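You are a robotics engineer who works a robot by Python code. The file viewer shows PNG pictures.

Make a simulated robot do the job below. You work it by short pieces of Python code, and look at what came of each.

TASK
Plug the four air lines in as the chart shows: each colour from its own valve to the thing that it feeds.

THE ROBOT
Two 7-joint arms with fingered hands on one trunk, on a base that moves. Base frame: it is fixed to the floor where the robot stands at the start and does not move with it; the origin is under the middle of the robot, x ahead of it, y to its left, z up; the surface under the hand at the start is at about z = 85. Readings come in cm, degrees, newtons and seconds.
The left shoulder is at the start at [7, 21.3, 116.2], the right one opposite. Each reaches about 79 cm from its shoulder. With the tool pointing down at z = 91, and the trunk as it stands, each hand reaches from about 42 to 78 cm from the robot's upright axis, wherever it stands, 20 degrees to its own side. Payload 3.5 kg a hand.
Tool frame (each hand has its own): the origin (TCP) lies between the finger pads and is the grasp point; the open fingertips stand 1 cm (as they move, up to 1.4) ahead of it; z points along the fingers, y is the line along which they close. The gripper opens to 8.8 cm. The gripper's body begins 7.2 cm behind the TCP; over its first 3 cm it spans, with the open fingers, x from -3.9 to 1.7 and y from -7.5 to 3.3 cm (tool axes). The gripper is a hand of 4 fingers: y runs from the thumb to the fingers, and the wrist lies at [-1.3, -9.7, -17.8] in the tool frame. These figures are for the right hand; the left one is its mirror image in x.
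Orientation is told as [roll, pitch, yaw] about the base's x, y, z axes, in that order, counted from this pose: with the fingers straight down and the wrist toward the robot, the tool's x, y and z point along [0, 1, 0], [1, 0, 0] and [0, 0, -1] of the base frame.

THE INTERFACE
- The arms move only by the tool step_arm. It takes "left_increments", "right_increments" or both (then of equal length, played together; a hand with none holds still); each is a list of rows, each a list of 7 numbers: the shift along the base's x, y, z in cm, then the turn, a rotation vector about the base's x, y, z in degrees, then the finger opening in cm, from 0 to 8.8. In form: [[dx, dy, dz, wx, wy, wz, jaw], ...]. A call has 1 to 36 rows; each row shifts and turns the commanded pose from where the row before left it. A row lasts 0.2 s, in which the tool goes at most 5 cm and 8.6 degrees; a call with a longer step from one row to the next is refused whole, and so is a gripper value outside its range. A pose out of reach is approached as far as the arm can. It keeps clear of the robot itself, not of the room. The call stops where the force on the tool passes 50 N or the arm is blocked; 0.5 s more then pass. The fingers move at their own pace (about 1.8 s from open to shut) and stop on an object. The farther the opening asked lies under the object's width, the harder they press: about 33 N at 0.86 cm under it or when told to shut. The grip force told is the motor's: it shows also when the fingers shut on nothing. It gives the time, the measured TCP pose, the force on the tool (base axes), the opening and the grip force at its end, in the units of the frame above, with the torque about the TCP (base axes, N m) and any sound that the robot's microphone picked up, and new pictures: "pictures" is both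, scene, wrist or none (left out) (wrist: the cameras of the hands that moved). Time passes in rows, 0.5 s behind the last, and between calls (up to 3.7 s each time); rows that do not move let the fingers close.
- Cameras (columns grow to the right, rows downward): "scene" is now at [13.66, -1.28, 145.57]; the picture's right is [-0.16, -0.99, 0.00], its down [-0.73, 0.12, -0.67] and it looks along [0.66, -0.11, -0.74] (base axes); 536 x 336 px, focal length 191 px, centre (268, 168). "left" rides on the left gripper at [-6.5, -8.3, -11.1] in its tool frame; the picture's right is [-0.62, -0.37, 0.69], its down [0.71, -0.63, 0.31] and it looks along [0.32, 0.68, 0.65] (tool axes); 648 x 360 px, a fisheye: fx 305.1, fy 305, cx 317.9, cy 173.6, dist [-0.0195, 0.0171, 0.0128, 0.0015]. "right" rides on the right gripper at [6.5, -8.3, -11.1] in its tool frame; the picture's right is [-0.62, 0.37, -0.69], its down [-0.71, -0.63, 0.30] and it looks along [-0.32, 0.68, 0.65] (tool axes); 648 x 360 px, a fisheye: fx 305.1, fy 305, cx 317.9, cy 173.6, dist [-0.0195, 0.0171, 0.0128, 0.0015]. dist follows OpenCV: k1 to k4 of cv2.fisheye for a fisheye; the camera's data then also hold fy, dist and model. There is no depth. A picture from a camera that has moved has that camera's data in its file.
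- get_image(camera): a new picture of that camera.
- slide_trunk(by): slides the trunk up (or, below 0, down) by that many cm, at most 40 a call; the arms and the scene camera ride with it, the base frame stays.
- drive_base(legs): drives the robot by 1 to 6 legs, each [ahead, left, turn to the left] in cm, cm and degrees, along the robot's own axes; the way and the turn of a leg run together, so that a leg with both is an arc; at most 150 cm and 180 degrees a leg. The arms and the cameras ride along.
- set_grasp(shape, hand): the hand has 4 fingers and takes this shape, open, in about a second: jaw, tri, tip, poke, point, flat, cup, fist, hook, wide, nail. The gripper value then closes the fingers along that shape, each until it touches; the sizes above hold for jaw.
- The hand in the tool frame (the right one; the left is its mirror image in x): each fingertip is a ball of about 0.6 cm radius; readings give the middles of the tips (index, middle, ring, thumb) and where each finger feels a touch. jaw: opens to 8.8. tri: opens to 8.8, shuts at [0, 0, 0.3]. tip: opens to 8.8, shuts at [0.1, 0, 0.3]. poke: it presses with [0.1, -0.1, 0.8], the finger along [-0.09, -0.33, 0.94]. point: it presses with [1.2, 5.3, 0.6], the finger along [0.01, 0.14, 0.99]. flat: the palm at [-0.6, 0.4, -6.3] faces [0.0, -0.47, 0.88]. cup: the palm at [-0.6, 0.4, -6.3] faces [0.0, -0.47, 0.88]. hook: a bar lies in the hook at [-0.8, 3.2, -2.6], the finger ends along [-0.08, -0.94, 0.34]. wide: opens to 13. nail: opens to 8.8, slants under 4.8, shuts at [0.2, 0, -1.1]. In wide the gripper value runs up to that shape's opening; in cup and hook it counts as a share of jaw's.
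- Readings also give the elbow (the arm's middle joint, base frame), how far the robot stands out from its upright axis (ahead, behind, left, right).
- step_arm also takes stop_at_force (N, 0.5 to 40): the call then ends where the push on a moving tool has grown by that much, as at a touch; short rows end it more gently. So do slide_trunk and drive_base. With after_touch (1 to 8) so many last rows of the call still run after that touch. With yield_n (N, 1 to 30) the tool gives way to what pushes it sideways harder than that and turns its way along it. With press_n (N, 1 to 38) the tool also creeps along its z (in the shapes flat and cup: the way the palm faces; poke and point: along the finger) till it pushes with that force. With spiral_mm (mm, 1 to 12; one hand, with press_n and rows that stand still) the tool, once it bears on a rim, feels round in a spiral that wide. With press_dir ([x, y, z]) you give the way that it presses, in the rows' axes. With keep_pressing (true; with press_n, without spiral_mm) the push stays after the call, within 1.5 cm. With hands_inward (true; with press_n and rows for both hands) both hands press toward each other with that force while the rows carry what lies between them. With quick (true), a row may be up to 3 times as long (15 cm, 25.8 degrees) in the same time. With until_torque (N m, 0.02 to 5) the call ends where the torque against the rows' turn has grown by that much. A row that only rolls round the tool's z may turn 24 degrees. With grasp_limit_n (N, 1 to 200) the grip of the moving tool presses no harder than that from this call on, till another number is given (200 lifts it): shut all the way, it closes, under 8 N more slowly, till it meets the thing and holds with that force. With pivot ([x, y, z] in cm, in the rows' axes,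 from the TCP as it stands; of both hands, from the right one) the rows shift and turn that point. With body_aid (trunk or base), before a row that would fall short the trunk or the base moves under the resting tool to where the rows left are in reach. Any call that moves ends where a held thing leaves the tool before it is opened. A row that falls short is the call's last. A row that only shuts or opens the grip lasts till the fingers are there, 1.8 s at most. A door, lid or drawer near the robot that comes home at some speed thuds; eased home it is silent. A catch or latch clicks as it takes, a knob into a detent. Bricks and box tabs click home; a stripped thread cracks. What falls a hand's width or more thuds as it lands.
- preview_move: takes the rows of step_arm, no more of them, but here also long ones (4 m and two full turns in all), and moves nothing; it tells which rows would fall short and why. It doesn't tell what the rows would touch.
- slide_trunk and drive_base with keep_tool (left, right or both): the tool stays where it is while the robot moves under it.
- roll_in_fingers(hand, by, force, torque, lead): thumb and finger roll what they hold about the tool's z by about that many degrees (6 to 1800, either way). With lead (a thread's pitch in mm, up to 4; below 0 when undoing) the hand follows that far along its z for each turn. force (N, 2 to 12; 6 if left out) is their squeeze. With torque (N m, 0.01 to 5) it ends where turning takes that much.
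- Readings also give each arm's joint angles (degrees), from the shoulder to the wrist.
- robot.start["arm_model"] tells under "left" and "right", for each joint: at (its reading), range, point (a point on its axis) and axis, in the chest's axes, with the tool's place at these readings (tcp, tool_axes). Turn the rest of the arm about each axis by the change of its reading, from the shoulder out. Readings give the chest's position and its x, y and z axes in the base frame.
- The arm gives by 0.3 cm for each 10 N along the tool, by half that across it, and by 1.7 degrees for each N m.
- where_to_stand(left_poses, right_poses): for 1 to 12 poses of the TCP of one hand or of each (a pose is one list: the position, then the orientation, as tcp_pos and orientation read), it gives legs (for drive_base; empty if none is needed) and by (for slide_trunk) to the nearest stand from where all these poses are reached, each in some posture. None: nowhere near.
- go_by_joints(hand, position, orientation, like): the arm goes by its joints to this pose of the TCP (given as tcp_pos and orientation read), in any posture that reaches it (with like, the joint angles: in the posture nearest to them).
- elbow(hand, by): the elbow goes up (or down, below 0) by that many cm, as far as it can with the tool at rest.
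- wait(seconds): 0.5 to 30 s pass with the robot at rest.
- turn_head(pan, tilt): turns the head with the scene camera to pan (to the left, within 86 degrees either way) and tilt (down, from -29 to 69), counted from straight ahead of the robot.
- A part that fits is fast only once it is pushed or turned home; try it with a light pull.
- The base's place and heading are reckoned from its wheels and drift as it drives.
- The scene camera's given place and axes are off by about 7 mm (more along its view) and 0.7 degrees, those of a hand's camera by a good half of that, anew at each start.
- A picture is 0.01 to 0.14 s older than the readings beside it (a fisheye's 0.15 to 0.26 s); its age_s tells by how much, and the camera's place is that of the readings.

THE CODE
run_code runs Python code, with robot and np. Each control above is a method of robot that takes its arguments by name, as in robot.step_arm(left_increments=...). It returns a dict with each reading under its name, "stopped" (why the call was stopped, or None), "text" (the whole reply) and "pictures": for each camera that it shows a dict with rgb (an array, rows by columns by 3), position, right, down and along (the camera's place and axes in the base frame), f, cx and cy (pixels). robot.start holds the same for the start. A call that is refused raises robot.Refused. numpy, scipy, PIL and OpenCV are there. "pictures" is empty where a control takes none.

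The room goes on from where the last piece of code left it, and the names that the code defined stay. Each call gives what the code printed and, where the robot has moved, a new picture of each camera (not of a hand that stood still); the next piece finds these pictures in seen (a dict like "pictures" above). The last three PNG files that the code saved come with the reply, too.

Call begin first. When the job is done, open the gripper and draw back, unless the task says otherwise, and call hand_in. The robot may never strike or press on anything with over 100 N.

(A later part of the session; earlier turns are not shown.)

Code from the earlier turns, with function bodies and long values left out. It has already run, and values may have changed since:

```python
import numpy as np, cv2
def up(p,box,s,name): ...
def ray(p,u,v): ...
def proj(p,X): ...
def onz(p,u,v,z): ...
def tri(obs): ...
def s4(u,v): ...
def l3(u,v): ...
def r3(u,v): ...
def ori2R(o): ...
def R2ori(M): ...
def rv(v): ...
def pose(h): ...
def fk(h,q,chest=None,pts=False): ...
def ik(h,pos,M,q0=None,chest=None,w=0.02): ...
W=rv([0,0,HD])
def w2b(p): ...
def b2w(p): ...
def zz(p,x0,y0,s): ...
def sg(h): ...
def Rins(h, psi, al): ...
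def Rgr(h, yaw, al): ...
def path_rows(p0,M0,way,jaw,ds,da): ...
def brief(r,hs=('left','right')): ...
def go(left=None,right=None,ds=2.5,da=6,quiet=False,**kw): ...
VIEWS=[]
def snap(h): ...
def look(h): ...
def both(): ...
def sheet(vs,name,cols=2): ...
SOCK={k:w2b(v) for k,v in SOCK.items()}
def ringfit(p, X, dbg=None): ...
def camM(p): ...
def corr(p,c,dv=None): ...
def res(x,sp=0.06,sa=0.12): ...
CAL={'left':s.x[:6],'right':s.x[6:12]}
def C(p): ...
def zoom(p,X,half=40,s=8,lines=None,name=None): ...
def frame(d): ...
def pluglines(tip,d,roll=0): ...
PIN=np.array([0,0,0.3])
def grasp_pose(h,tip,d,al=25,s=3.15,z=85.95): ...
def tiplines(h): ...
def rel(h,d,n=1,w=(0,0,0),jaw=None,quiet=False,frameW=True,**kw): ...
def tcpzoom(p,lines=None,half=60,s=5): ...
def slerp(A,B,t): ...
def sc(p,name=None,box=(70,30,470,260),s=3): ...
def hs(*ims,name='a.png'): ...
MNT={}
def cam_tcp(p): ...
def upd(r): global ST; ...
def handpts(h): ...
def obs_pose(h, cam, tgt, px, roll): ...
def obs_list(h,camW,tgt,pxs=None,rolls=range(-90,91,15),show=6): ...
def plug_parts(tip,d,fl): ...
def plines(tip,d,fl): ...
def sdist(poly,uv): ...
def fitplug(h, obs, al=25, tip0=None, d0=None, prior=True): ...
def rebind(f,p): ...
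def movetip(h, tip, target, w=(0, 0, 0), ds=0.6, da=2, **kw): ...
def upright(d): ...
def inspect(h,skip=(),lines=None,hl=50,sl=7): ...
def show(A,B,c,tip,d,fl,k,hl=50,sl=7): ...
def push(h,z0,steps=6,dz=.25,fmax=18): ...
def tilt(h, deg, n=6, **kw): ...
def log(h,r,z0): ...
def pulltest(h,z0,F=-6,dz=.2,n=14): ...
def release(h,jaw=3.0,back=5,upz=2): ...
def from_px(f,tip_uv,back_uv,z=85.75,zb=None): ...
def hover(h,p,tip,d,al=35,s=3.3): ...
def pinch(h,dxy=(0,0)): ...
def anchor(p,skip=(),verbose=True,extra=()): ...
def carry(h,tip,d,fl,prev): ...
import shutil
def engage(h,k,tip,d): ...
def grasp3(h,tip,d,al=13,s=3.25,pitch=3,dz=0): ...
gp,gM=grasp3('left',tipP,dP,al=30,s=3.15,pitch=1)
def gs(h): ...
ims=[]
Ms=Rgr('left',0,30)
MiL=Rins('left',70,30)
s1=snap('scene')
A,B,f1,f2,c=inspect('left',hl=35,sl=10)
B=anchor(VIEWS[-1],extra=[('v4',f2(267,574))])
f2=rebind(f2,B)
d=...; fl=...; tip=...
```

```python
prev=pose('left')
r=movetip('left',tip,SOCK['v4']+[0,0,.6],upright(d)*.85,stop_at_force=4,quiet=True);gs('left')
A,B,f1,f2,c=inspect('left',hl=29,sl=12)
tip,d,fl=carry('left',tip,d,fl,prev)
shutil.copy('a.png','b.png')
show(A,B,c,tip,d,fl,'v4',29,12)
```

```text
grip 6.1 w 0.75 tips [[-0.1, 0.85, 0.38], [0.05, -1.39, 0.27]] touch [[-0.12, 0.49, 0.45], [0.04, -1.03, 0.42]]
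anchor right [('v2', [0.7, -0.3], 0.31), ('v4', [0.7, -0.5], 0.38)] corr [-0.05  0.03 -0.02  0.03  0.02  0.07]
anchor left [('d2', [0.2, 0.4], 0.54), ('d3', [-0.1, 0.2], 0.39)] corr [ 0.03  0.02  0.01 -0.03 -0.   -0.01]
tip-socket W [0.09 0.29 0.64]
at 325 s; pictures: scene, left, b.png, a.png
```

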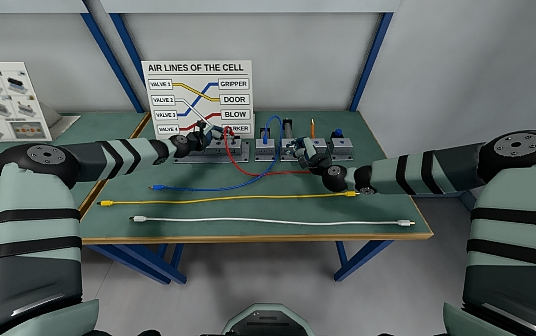

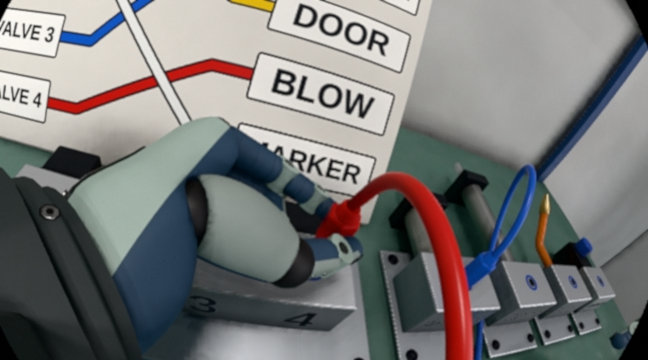

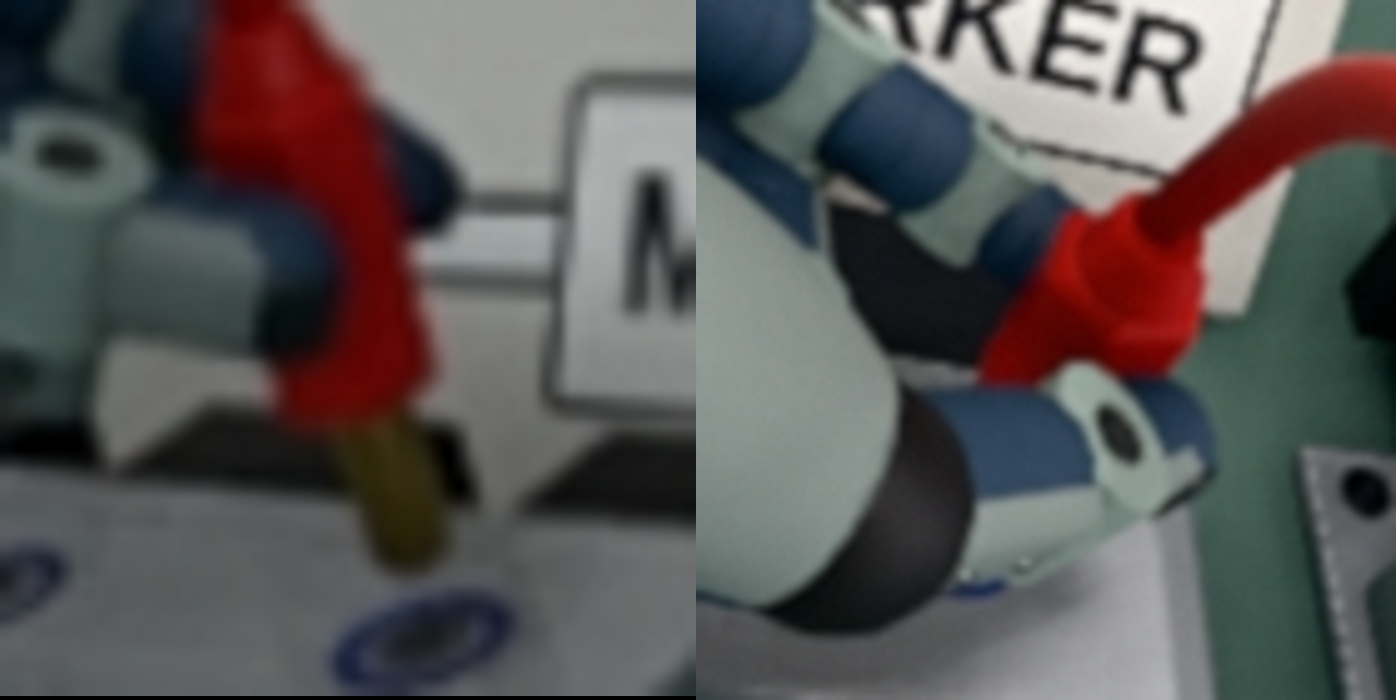

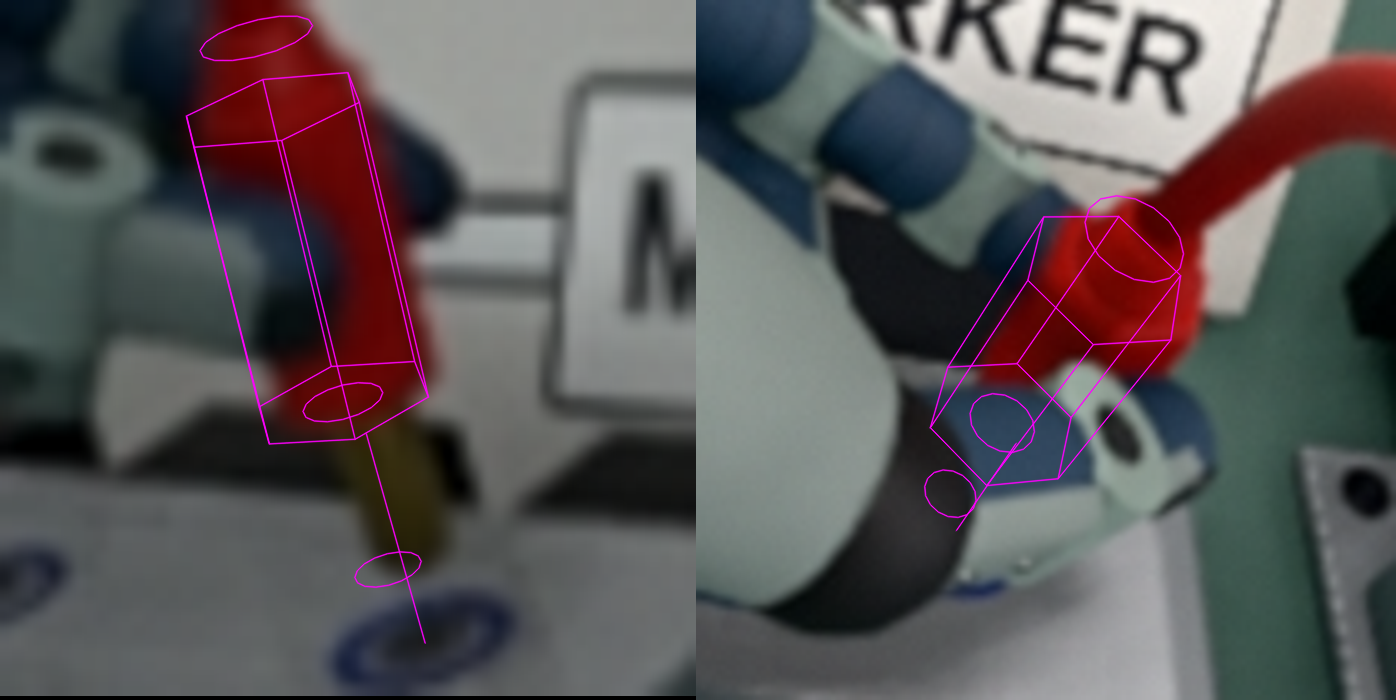

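```python
tip,d,fl=fitplug('left',[(f1,'tip',410,555),(f1,'hex',276,410),(f1,'hex',437,370),(f1,'hex',410,250),(f1,'hex',195,140),(f1,'stem',357,495),(f1,'stem',441,480),(f1,'col',264,35),
   (f2,'col',467,228),(f2,'hex',505,300),(f2,'hex',478,372),(f2,'hex',285,370),(f2,'hex',325,290),(f2,'hex',368,215),(f2,'cone',507,255),(f2,'cone',430,200)],tip0=tip,d0=d,prior=False)
show(A,B,c,tip,d,fl,'v4',29,12);shutil.copy('a.png','b.png')
def engage(h,k,tip,d,F=2.5):
    e=(SOCK[k]-tip)@W
    z0=pose(h)[0][2]+e[2]
    r=rel(h,[e[0],e[1],0],1,quiet=True)
    r=rel(h,[0,0,e[2]-1.0],16,stop_at_force=F,quiet=True);log(h,r,z0)
    return z0
z0=engage('left','v4',tip,d)
A,B,f1,f2,c=inspect('left',skip=('v4',),hl=29,sl=12);gs('left')
```

```text
tip W [69.34 13.81 90.77] dir W [ 0.03 -0.03 -1.  ] tilt 2.6 | tool tip [2.7  0.06 1.58] dir [0.9  0.14 0.42] sd [0.07 0.05 0.05 0.02 0.02]
  res [ 0.8  0.5 -0.7  1.1 -0.3 -0.4  0.2 -2.3 -1.7 -3.5 -0.9  0.6  0.  -1.6  0.8 -1.5 -1.6  0.6  1. ]
tip-socket W [ 0.07 -0.12  0.79]
W [69.33 14.35 93.1 ] depth -0.03 F [ 0.2 -0.5  1.5] M [-0.03 -0.01  0.  ] g 9.2  [-0.09, 0.73, 0.21] [0.07, -1.53, 0.29] [] stopped in row 10 (left hand): the force on the tool changed by as much as was asked; the commanded pose now lies on the row's line, as far along as the tool got
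anchor right [('v2', [0.9, -0.4], 0.33)] corr [-0.05  0.04 -0.    0.01  0.01  0.1 ]
anchor left [('d2', [1.0, 1.0], 0.54), ('d3', [0.6, 0.8], 0.37)] corr [ 0.1   0.04 -0.02 -0.01 -0.01  0.05]
   grip 7.2 w 0.8 tips [[-0.2, 0.8, 0.45], [0.07, -1.53, 0.29]] touch [[-0.03, 0.5, 0.44], [0.0, -1.01, 0.28]]
at 328 s; pictures: scene, left, b.png, a.png
```

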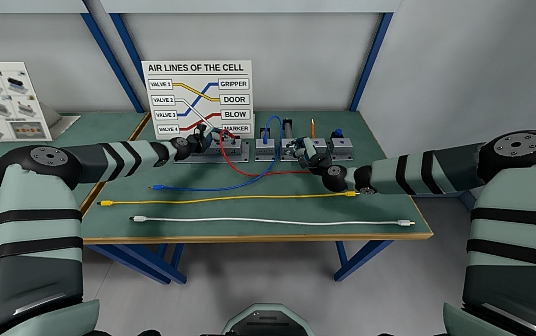

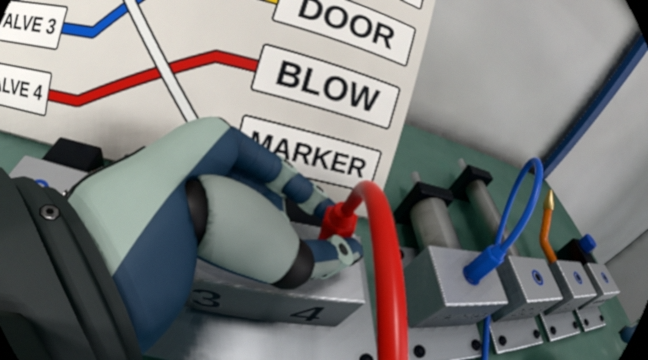

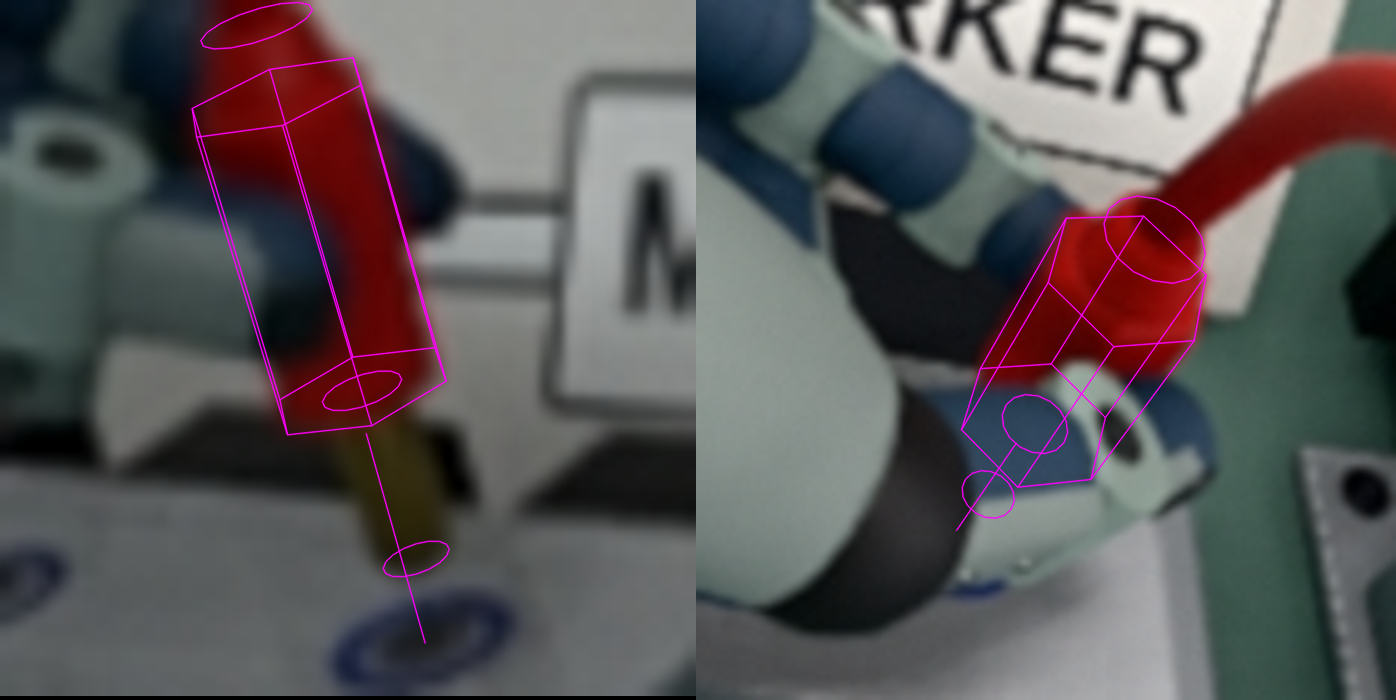

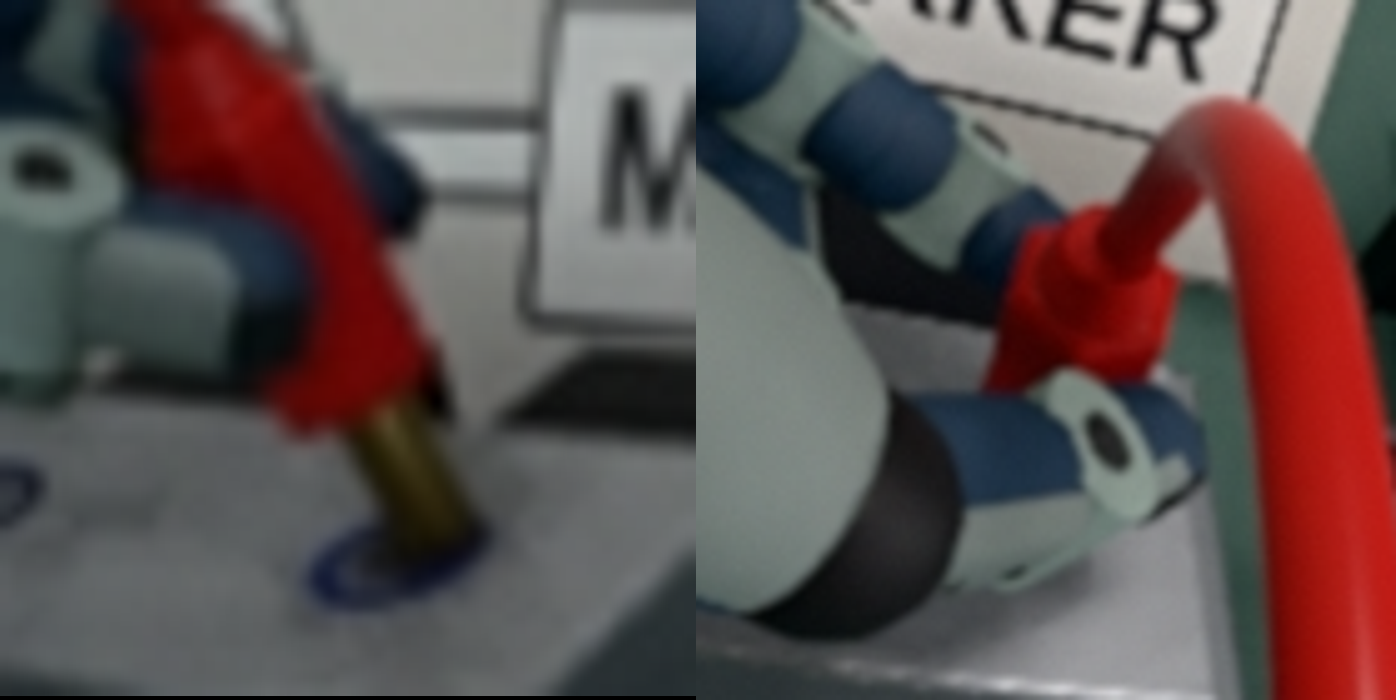

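```python
tip,d,fl=fitplug('left',[(f1,'tip',440,535),(f1,'hex',272,412),(f1,'hex',425,355),(f1,'hex',385,250),(f1,'hex',320,125),(f1,'hex',140,150),(f1,'stem',372,485),(f1,'stem',455,470),(f1,'col',200,45),
   (f2,'col',432,250),(f2,'hex',480,295),(f2,'hex',455,368),(f2,'hex',288,380),(f2,'hex',306,305),(f2,'hex',328,230),(f2,'cone',400,210)],al=35,prior=False)
show(A,B,c,tip,d,fl,'v4',29,12)
lo=np.array([0,0,-1.])-d*(-d[2]);lo/=np.linalg.norm(lo);print('low corner',(tip+lo*.35-SOCK['v4'])@W,'pinch',(pose('left')[0]+pose('left')[1]@[0,-.3,.35]-SOCK['v4'])@W)
```

```text
tip W [69.47 13.51 90.11] dir W [ 0.15 -0.19 -0.97] tilt 14.0 | tool tip [2.44 0.21 1.84] dir [0.79 0.19 0.58] sd [0.07 0.06 0.04 0.02 0.02]
  res [ 0.8  0.6 -0.4  1.9 -0.2 -0.2 -0.1 -0.  -1.2 -3.4 -0.9 -5.1 -0.5 -0.8  0.9  2.5 -0.8 -2.4  0.1]
tip-socket W [ 0.2  -0.41  0.13]
low corner [-0.01 -0.14  0.05] pinch [-0.11 -0.06  3.  ]
at 328 s; pictures: a.png
```

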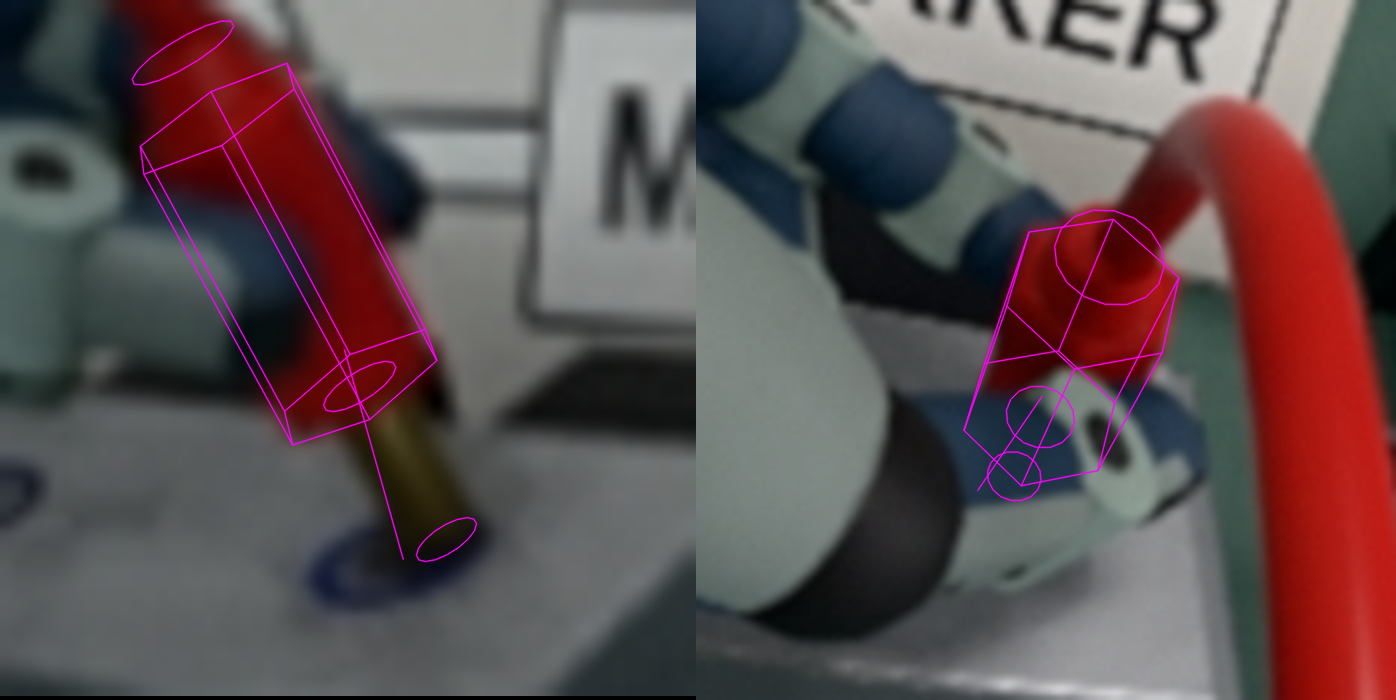

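```python
tip_=tip+W@[-.03,.05,0]
r=rel('left',[0,0,.15],1,quiet=True);tip_=tip_+[0,0,.15]
r=movetip('left',tip_,SOCK['v4']+[0,0,.25],upright(d)*.5,quiet=True);gs('left')
A,B,f1,f2,c=inspect('left',skip=('v4',),hl=29,sl=12);gs('left')
def ringzoom(A,k,name='b.png',half=16,s=24):
    th=np.linspace(0,2*np.pi,33);X=SOCK[k]
    ln=[X+.8*np.stack([np.cos(th),np.sin(th),0*th],1),np.array([X,X+[0,0,2]]),np.array([X-W@[.8,0,0],X+W@[.8,0,0]]),np.array([X-W@[0,.8,0],X+W@[0,.8,0]])]
    i1,f=zoom(A,X+[0,0,.5],half,s);i2,_=zoom(A,X+[0,0,.5],half,s,ln)
    g=lambda i:(255*(i/255.)**.65).astype(np.uint8)
    hs(g(i1),g(i2),name=name);return f
fr=ringzoom(A,'v4')
```

```text
grip 6.9 w 0.79 tips [[-0.2, 0.8, 0.45], [0.07, -1.53, 0.29]] touch [[-0.05, 0.41, 0.49], [0.02, -1.02, 0.27]]
anchor right [('v2', [0.8, -0.4], 0.33)] corr [-0.04  0.04 -0.    0.01  0.01  0.09]
anchor left [('d2', [-0.1, 0.4], 0.56), ('d3', [-0.3, 0.5], 0.43), ('d4', [-0.7, 0.5], 0.31)] corr [ 0.02  0.02  0.01 -0.11  0.01 -0.  ]
   grip 7.7 w 0.79 tips [[-0.2, 0.8, 0.45], [0.07, -1.53, 0.29]] touch [[-0.08, 0.49, 0.44], [-0.03, -1.0, 0.32]]
at 331 s; pictures: scene, left, a.png, b.png
```

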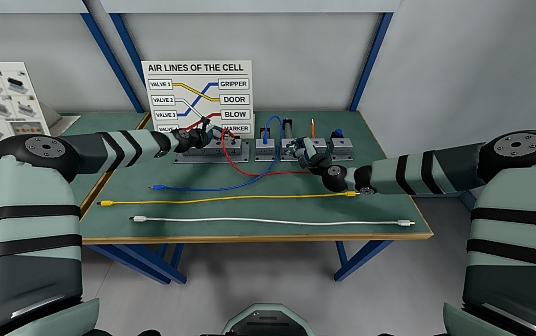

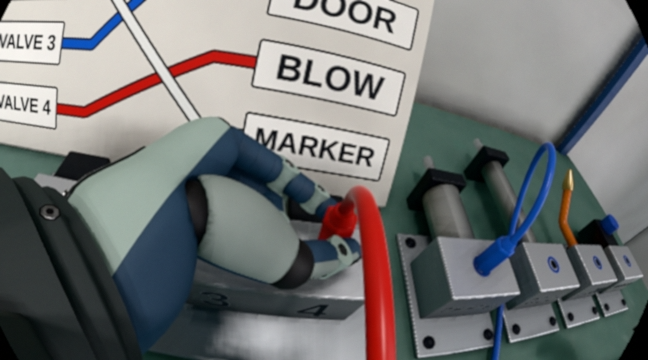

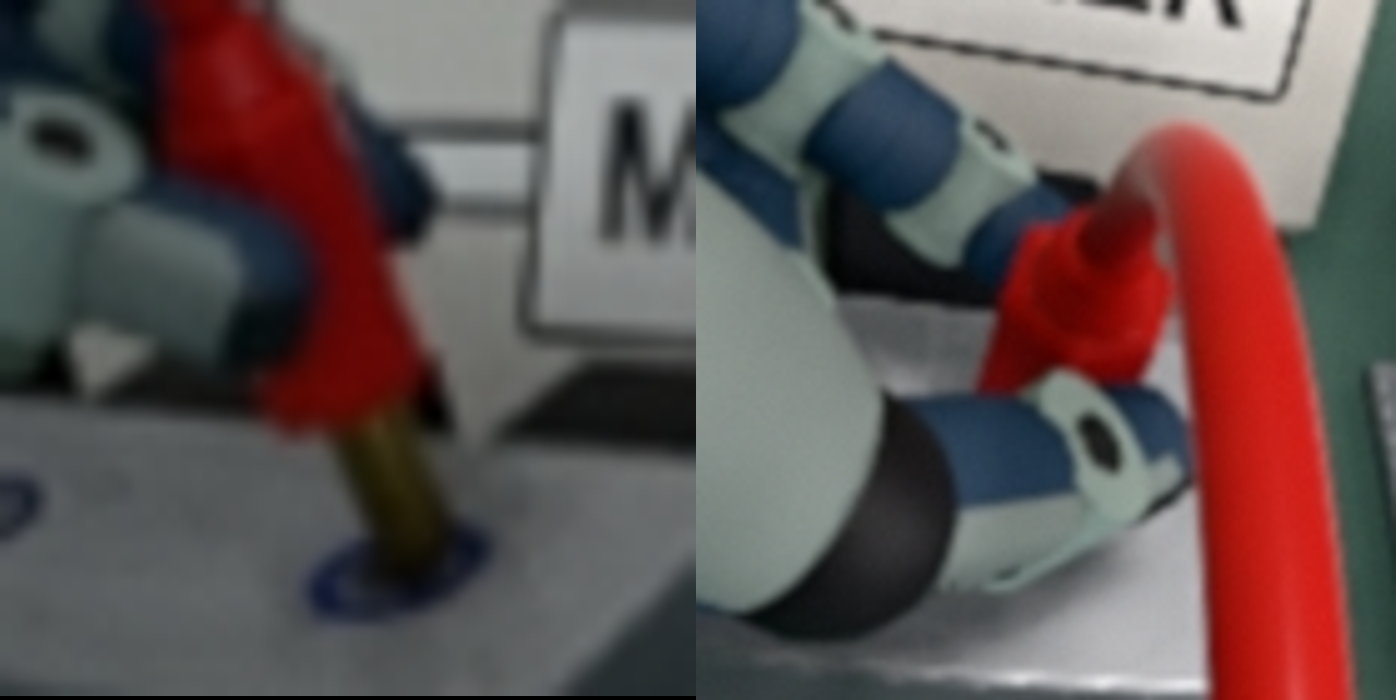

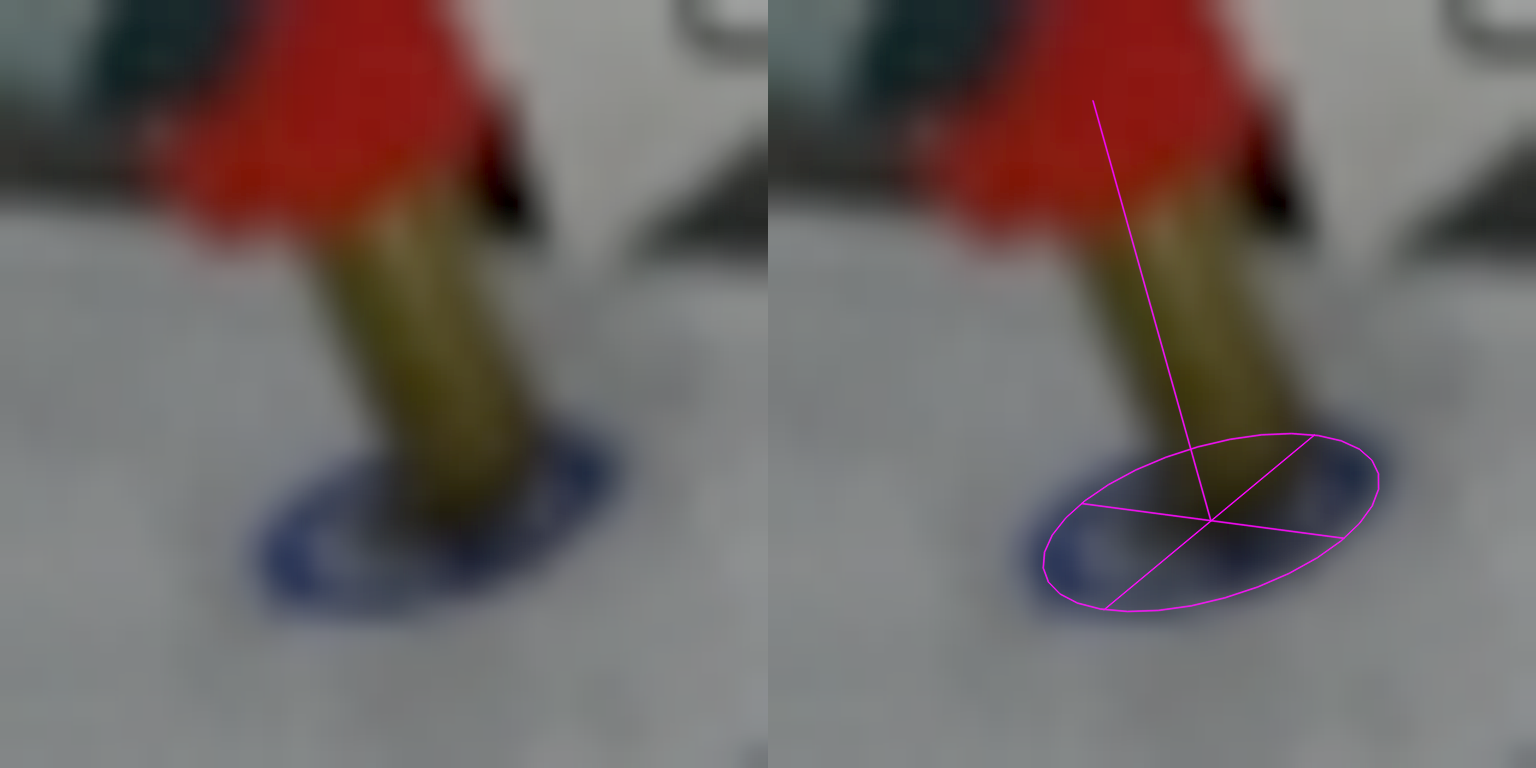

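```python
OBS_R1=pose('right')
for cam in ([66,-8,106],[68,-8,108]):
    print(cam)
    for px in [(128,200),(170,150)]:
      for ro in (-90,-60,-45,-30,-15,0):
        t,M=obs_pose('right',w2b(cam),SOCK['v4']+[0,0,1],px,ro); Pw=b2w(t+handpts('right')@M.T); q,e=ik('right',t,M)
        print(px,ro,b2w(t).round(1),'minz',Pw[:,2].min().round(1),'maxx',Pw[:,0].max().round(1),q.round(),round(e,2))
```

```text
[66, -8, 106]
(128, 200) -90 [ 69.8   6.9 105.8] minz 104.6 maxx 74.1 [  96.   -4.   73.   11.   -0.  -77. -126.] 4.29
(128, 200) -60 [ 73.6   5.2 104.2] minz 102.4 maxx 76.5 [  93.   -2.   76.   11.   -0.  -66. -101.] 5.53
(128, 200) -45 [ 74.9   4.1 102.8] minz 100.9 maxx 78.7 [ 91.  -1.  76.  11.  -0. -62. -89.] 5.63
(128, 200) -30 [ 75.8   2.8 101.1] minz 99.3 maxx 80.6 [ 90.  -0.  75.  11.  -0. -57. -76.] 5.37
(128, 200) -15 [76.   1.6 99.3] minz 97.8 maxx 81.6 [ 89.   1.  73.  11.  -0. -54. -62.] 4.75
(128, 200) 0 [75.7  0.4 97.5] minz 96.3 maxx 81.6 [ 88.   1.  69.  11.  -0. -51. -47.] 3.8
(170, 150) -90 [ 72.1   5.9 103.8] minz 103.0 maxx 74.6 [  97.   -5.   64.   11.   -0.  -69. -122.] 3.85
(170, 150) -60 [ 74.5   4.  101.5] minz 100.1 maxx 77.2 [ 95.  -3.  64.  11.  -0. -63. -96.] 5.48
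(170, 150) -45 [75.1  2.8 99.9] minz 98.6 maxx 79.2 [ 93.  -2.  63.  11.  -0. -61. -82.] 5.77
(170, 150) -30 [75.1  1.7 98.3] minz 97.0 maxx 80.4 [ 92.  -1.  62.  11.  -0. -59. -69.] 5.69
(170, 150) -15 [74.6  0.7 96.7] minz 95.7 maxx 80.9 [ 91.  -0.  61.  11.  -0. -58. -55.] 5.24
(170, 150) 0 [73.7 -0.2 95.2] minz 94.5 maxx 80.6 [ 89.   0.  59.  11.  -0. -58. -40.] 4.44
[68, -8, 108]
(128, 200) -90 [ 70.5   7.1 106.8] minz 105.7 maxx 75.8 [  98.   -4.   70.   11.   -0.  -80. -125.] 6.41
(128, 200) -60 [ 74.4   5.7 105.3] minz 103.6 maxx 79.0 [  95.   -3.   73.   11.   -0.  -69. -100.] 7.71
(128, 200) -45 [ 75.8   4.6 104. ] minz 102.2 maxx 79.6 [ 94.  -2.  73.  11.  -0. -64. -88.] 7.83
(128, 200) -30 [ 76.7   3.3 102.4] minz 100.7 maxx 81.6 [ 92.  -1.  71.  11.  -0. -60. -75.] 7.58
(128, 200) -15 [ 77.1   2.  100.7] minz 99.2 maxx 82.8 [ 91.  -0.  69.  11.  -0. -57. -61.] 6.97
(128, 200) 0 [76.9  0.6 98.9] minz 97.8 maxx 83.2 [ 91.   1.  65.  11.  -0. -54. -46.] 6.03
(170, 150) -90 [ 72.8   6.3 104.9] minz 104.2 maxx 76.2 [  99.   -6.   61.   11.   -0.  -72. -122.] 5.94
(170, 150) -60 [ 75.4   4.4 102.6] minz 101.5 maxx 78.7 [ 97.  -4.  61.  11.  -0. -66. -96.] 7.63
(170, 150) -45 [ 76.    3.2 101.2] minz 100.0 maxx 80.1 [ 95.  -3.  60.  11.  -0. -64. -83.] 7.95
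(170, 150) -30 [76.2  2.  99.6] minz 98.5 maxx 81.5 [ 94.  -2.  59.  11.  -0. -62. -69.] 7.88
(170, 150) -15 [75.8  0.8 98.1] minz 97.2 maxx 82.4 [ 93.  -1.  57.  11.  -0. -61. -55.] 7.44
(170, 150) 0 [74.9 -0.2 96.7] minz 95.9 maxx 82.3 [ 92.  -0.  55.  11.  -0. -61. -41.] 6.64
at 331 s; pictures: none, as the robot has not moved
```

```python
r=rel('left',[-.15,.15,0],1,quiet=True)
z0=pose('left')[0][2]-.2
for i in range(5):
    r=rel('left',[0,0,-.1],1,quiet=True);r=upd(robot.wait(seconds=.5));log('left',r,z0)
    if r['left_force'][2]>1.3: break
A,B,f1,f2,c=inspect('left',skip=('v4',),hl=29,sl=12);gs('left')
fr=ringzoom(A,'v4')
```

```text
W [69.29 14.42 93.15] depth -0.15 F [0.3 0.5 1.1] M [-0.03 -0.01  0.01] g 7.1  [-0.1, 0.84, 0.41] [0.17, -1.5, 0.31] [] 
W [69.28 14.42 93.13] depth -0.13 F [-0.   0.1  2.4] M [-0.03 -0.04  0.03] g 11.2  [-0.1, 0.84, 0.41] [-0.06, -1.5, 0.31] [] 
anchor right [('v2', [0.5, -0.4], 0.31)] corr [-0.03  0.02 -0.01 -0.01  0.02  0.06]
anchor left [('d2', [1.0, -1.3], 0.55), ('d3', [0.7, -1.0], 0.42), ('d4', [0.4, -0.7], 0.31)] corr [-0.04  0.06 -0.11  0.    0.01 -0.02]
   grip 6.9 w 0.9 tips [[-0.18, 0.81, 0.34], [0.17, -1.49, 0.27]] touch [[-0.07, 0.5, 0.32], [0.04, -1.11, 0.13]]
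at 334 s; pictures: scene, a.png, b.png
```

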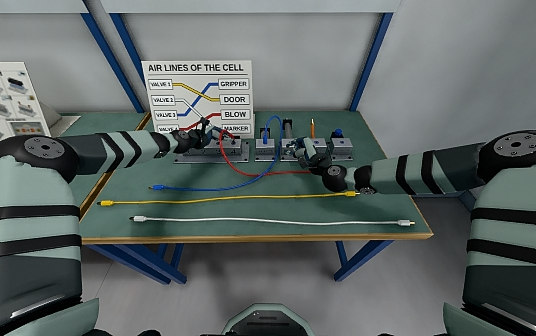

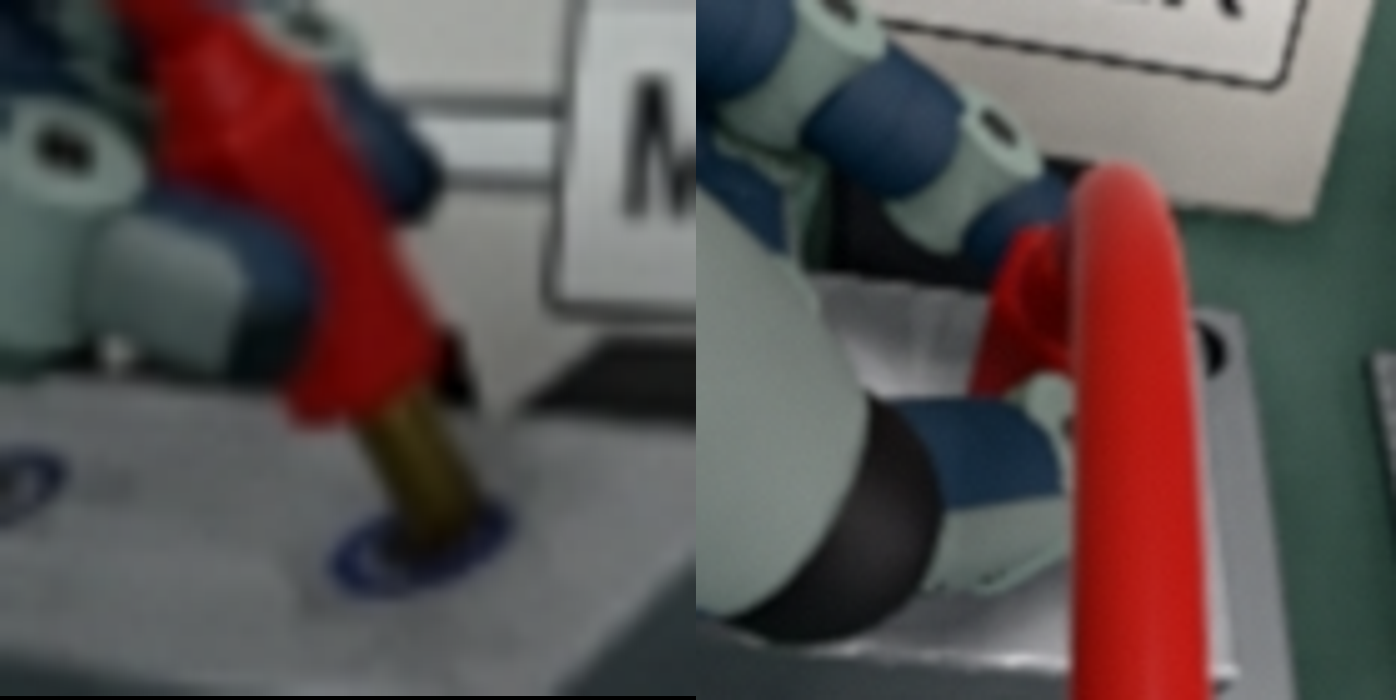

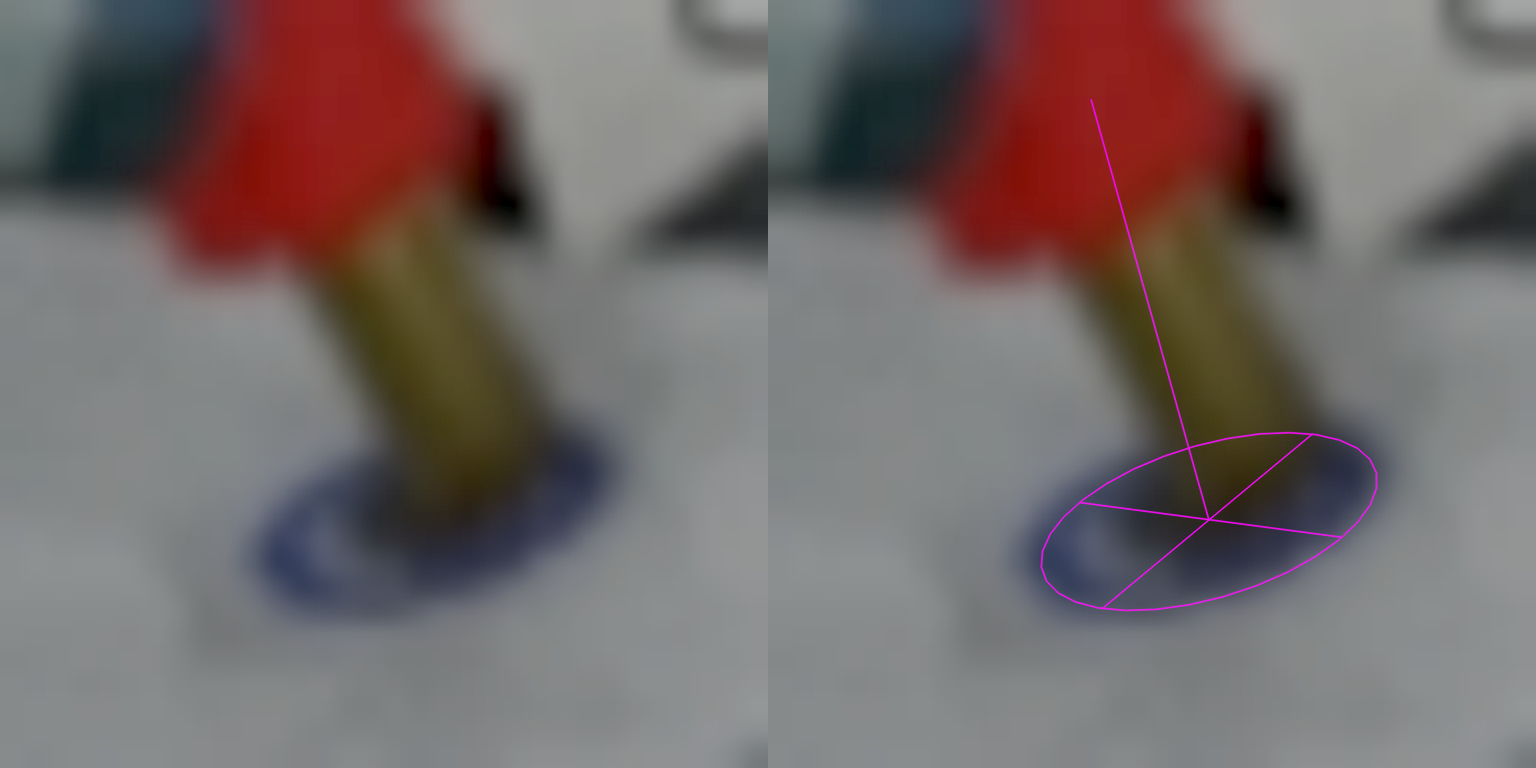

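```python
r=rel('left',[0,0,.06],1,quiet=True,grasp_limit_n=22);log('left',r,z0)
r=rel('left',[-.27,.17,0],3,quiet=True);log('left',r,z0)
A,B,f1,f2,c=inspect('left',skip=('v4',),hl=29,sl=12);gs('left')
fr=ringzoom(A,'v4')
```

```text
W [69.09 14.51 93.15] depth -0.15 F [0.6 1.2 0.1] M [0.03 0.   0.  ] g 9.9  [-0.1, 0.8, 0.29] [0.08, -1.49, 0.2] [] 
W [68.95 14.58 92.97] depth 0.03 F [-0.7  0.9 -0.1] M [-0.02 -0.    0.  ] g 9.7  [-0.16, 0.83, 0.31] [0.11, -1.42, 0.13] [] 
anchor right [('v2', [0.6, -0.2], 0.32)] corr [-0.03  0.03  0.    0.01  0.01  0.07]
anchor left [('d2', [-0.9, 0.2], 0.56), ('d3', [-0.9, 0.1], 0.41), ('d4', [-1.0, 0.3], 0.32)] corr [-0.03 -0.01  0.04 -0.11  0.02 -0.02]
   grip 10.2 w 0.82 tips [[-0.07, 0.84, 0.32], [0.07, -1.39, 0.36]] touch [[-0.01, 0.5, 0.25], [-0.04, -1.02, 0.24]]
at 336 s; pictures: scene, a.png, b.png
```

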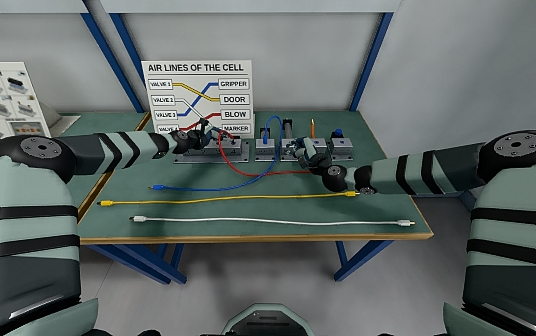

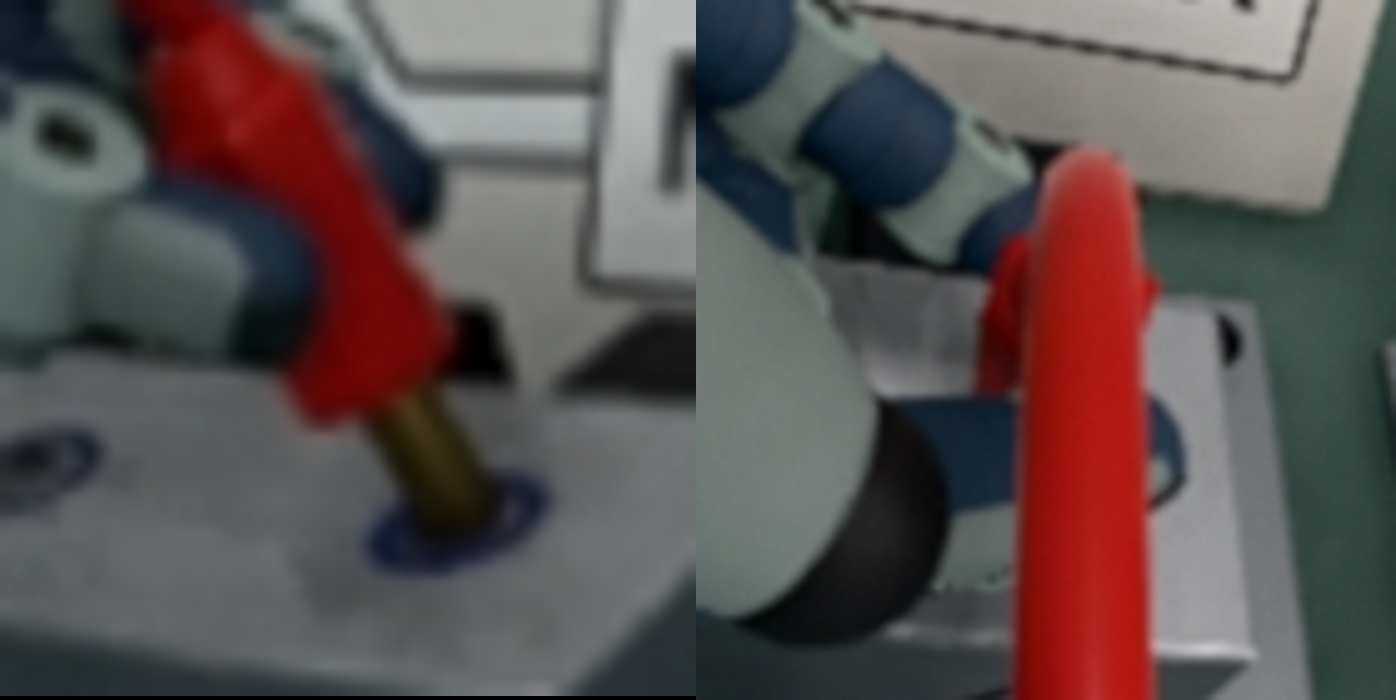

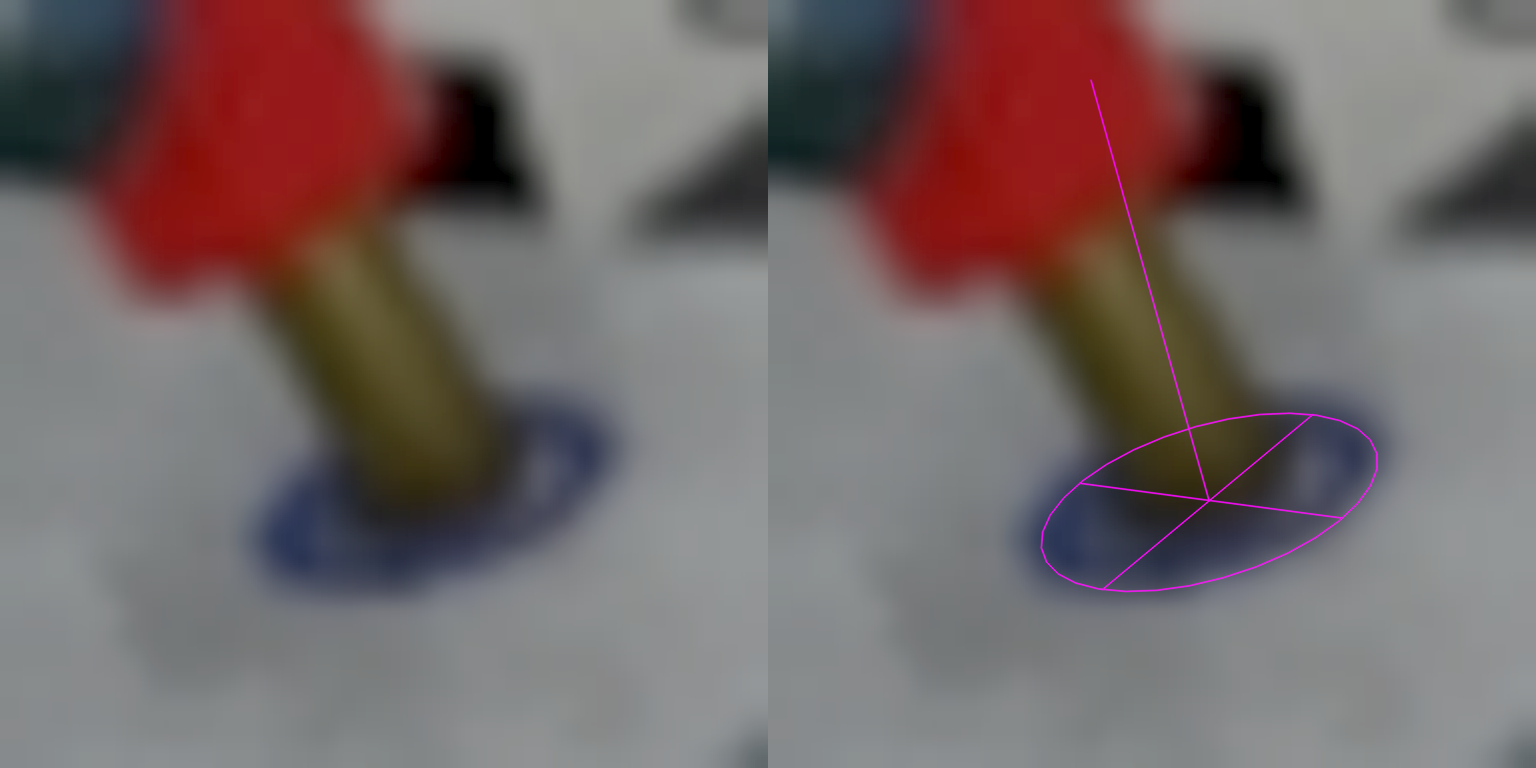

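```python
def tcp_best(h,B):
    q=dict(VIEWS[-1]); raw=[v for v in VIEWS if v.get('hand')==h][-1]
    # anchored camera B -> tool pose
    Mc=camM(B)@rv(CAL[h][3:6]).T; pos=B['position']-Mc@CAL[h][:3]
    o,Rm=MNT[h];M=Mc@Rm.T; return pos-M@o,M
tb,Mb=tcp_best('left',B);print(b2w(tb),b2w(pose('left')[0]))
off=(tb+Mb@[0,-.27,.3]-SOCK['v4'])@W;print('pinch offset',off)
r=rel('left',[0,0,0],3,quiet=True,press_n=2,press_dir=[0,0,-1]);log('left',r,z0)
r=rel('left',[-off[0]*.6,-off[1]*.6,0],6,quiet=True,press_n=2,press_dir=[0,0,-1]);log('left',r,z0)
A,B,f1,f2,c=inspect('left',skip=('v4',),hl=29,sl=12);gs('left')
fr=ringzoom(A,'v4')
```

```text
[68.9  14.71 93.14] [68.99 14.62 93.02]
pinch offset [-0.55  0.44  3.06]
W [68.93 14.77 93.02] depth -0.02 F [2.4 0.8 2.5] M [-0.03 -0.07  0.02] g 14.5  [-0.07, 0.84, 0.32] [-0.01, -1.41, 0.35] [] 
W [69.13 14.49 93.07] depth -0.07 F [-1.3  0.5  1.3] M [0.01 0.02 0.  ] g 21.6  [-0.07, 0.84, 0.32] [0.03, -1.36, 0.15] [] 
anchor right [('v2', [0.5, -0.3], 0.31)] corr [-0.03  0.02 -0.    0.    0.01  0.05]
anchor left [('d2', [-0.1, 0.3], 0.54), ('d3', [-0.5, 0.1], 0.41), ('d4', [-0.4, 0.4], 0.31)] corr [ 0.01  0.02  0.01 -0.09  0.01 -0.01]
   grip 9.9 w 0.79 tips [[-0.21, 0.79, 0.29], [0.02, -1.36, 0.2]] touch [[-0.11, 0.45, 0.34], [-0.04, -1.03, 0.17]]
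at 340 s; pictures: scene, a.png, b.png
```

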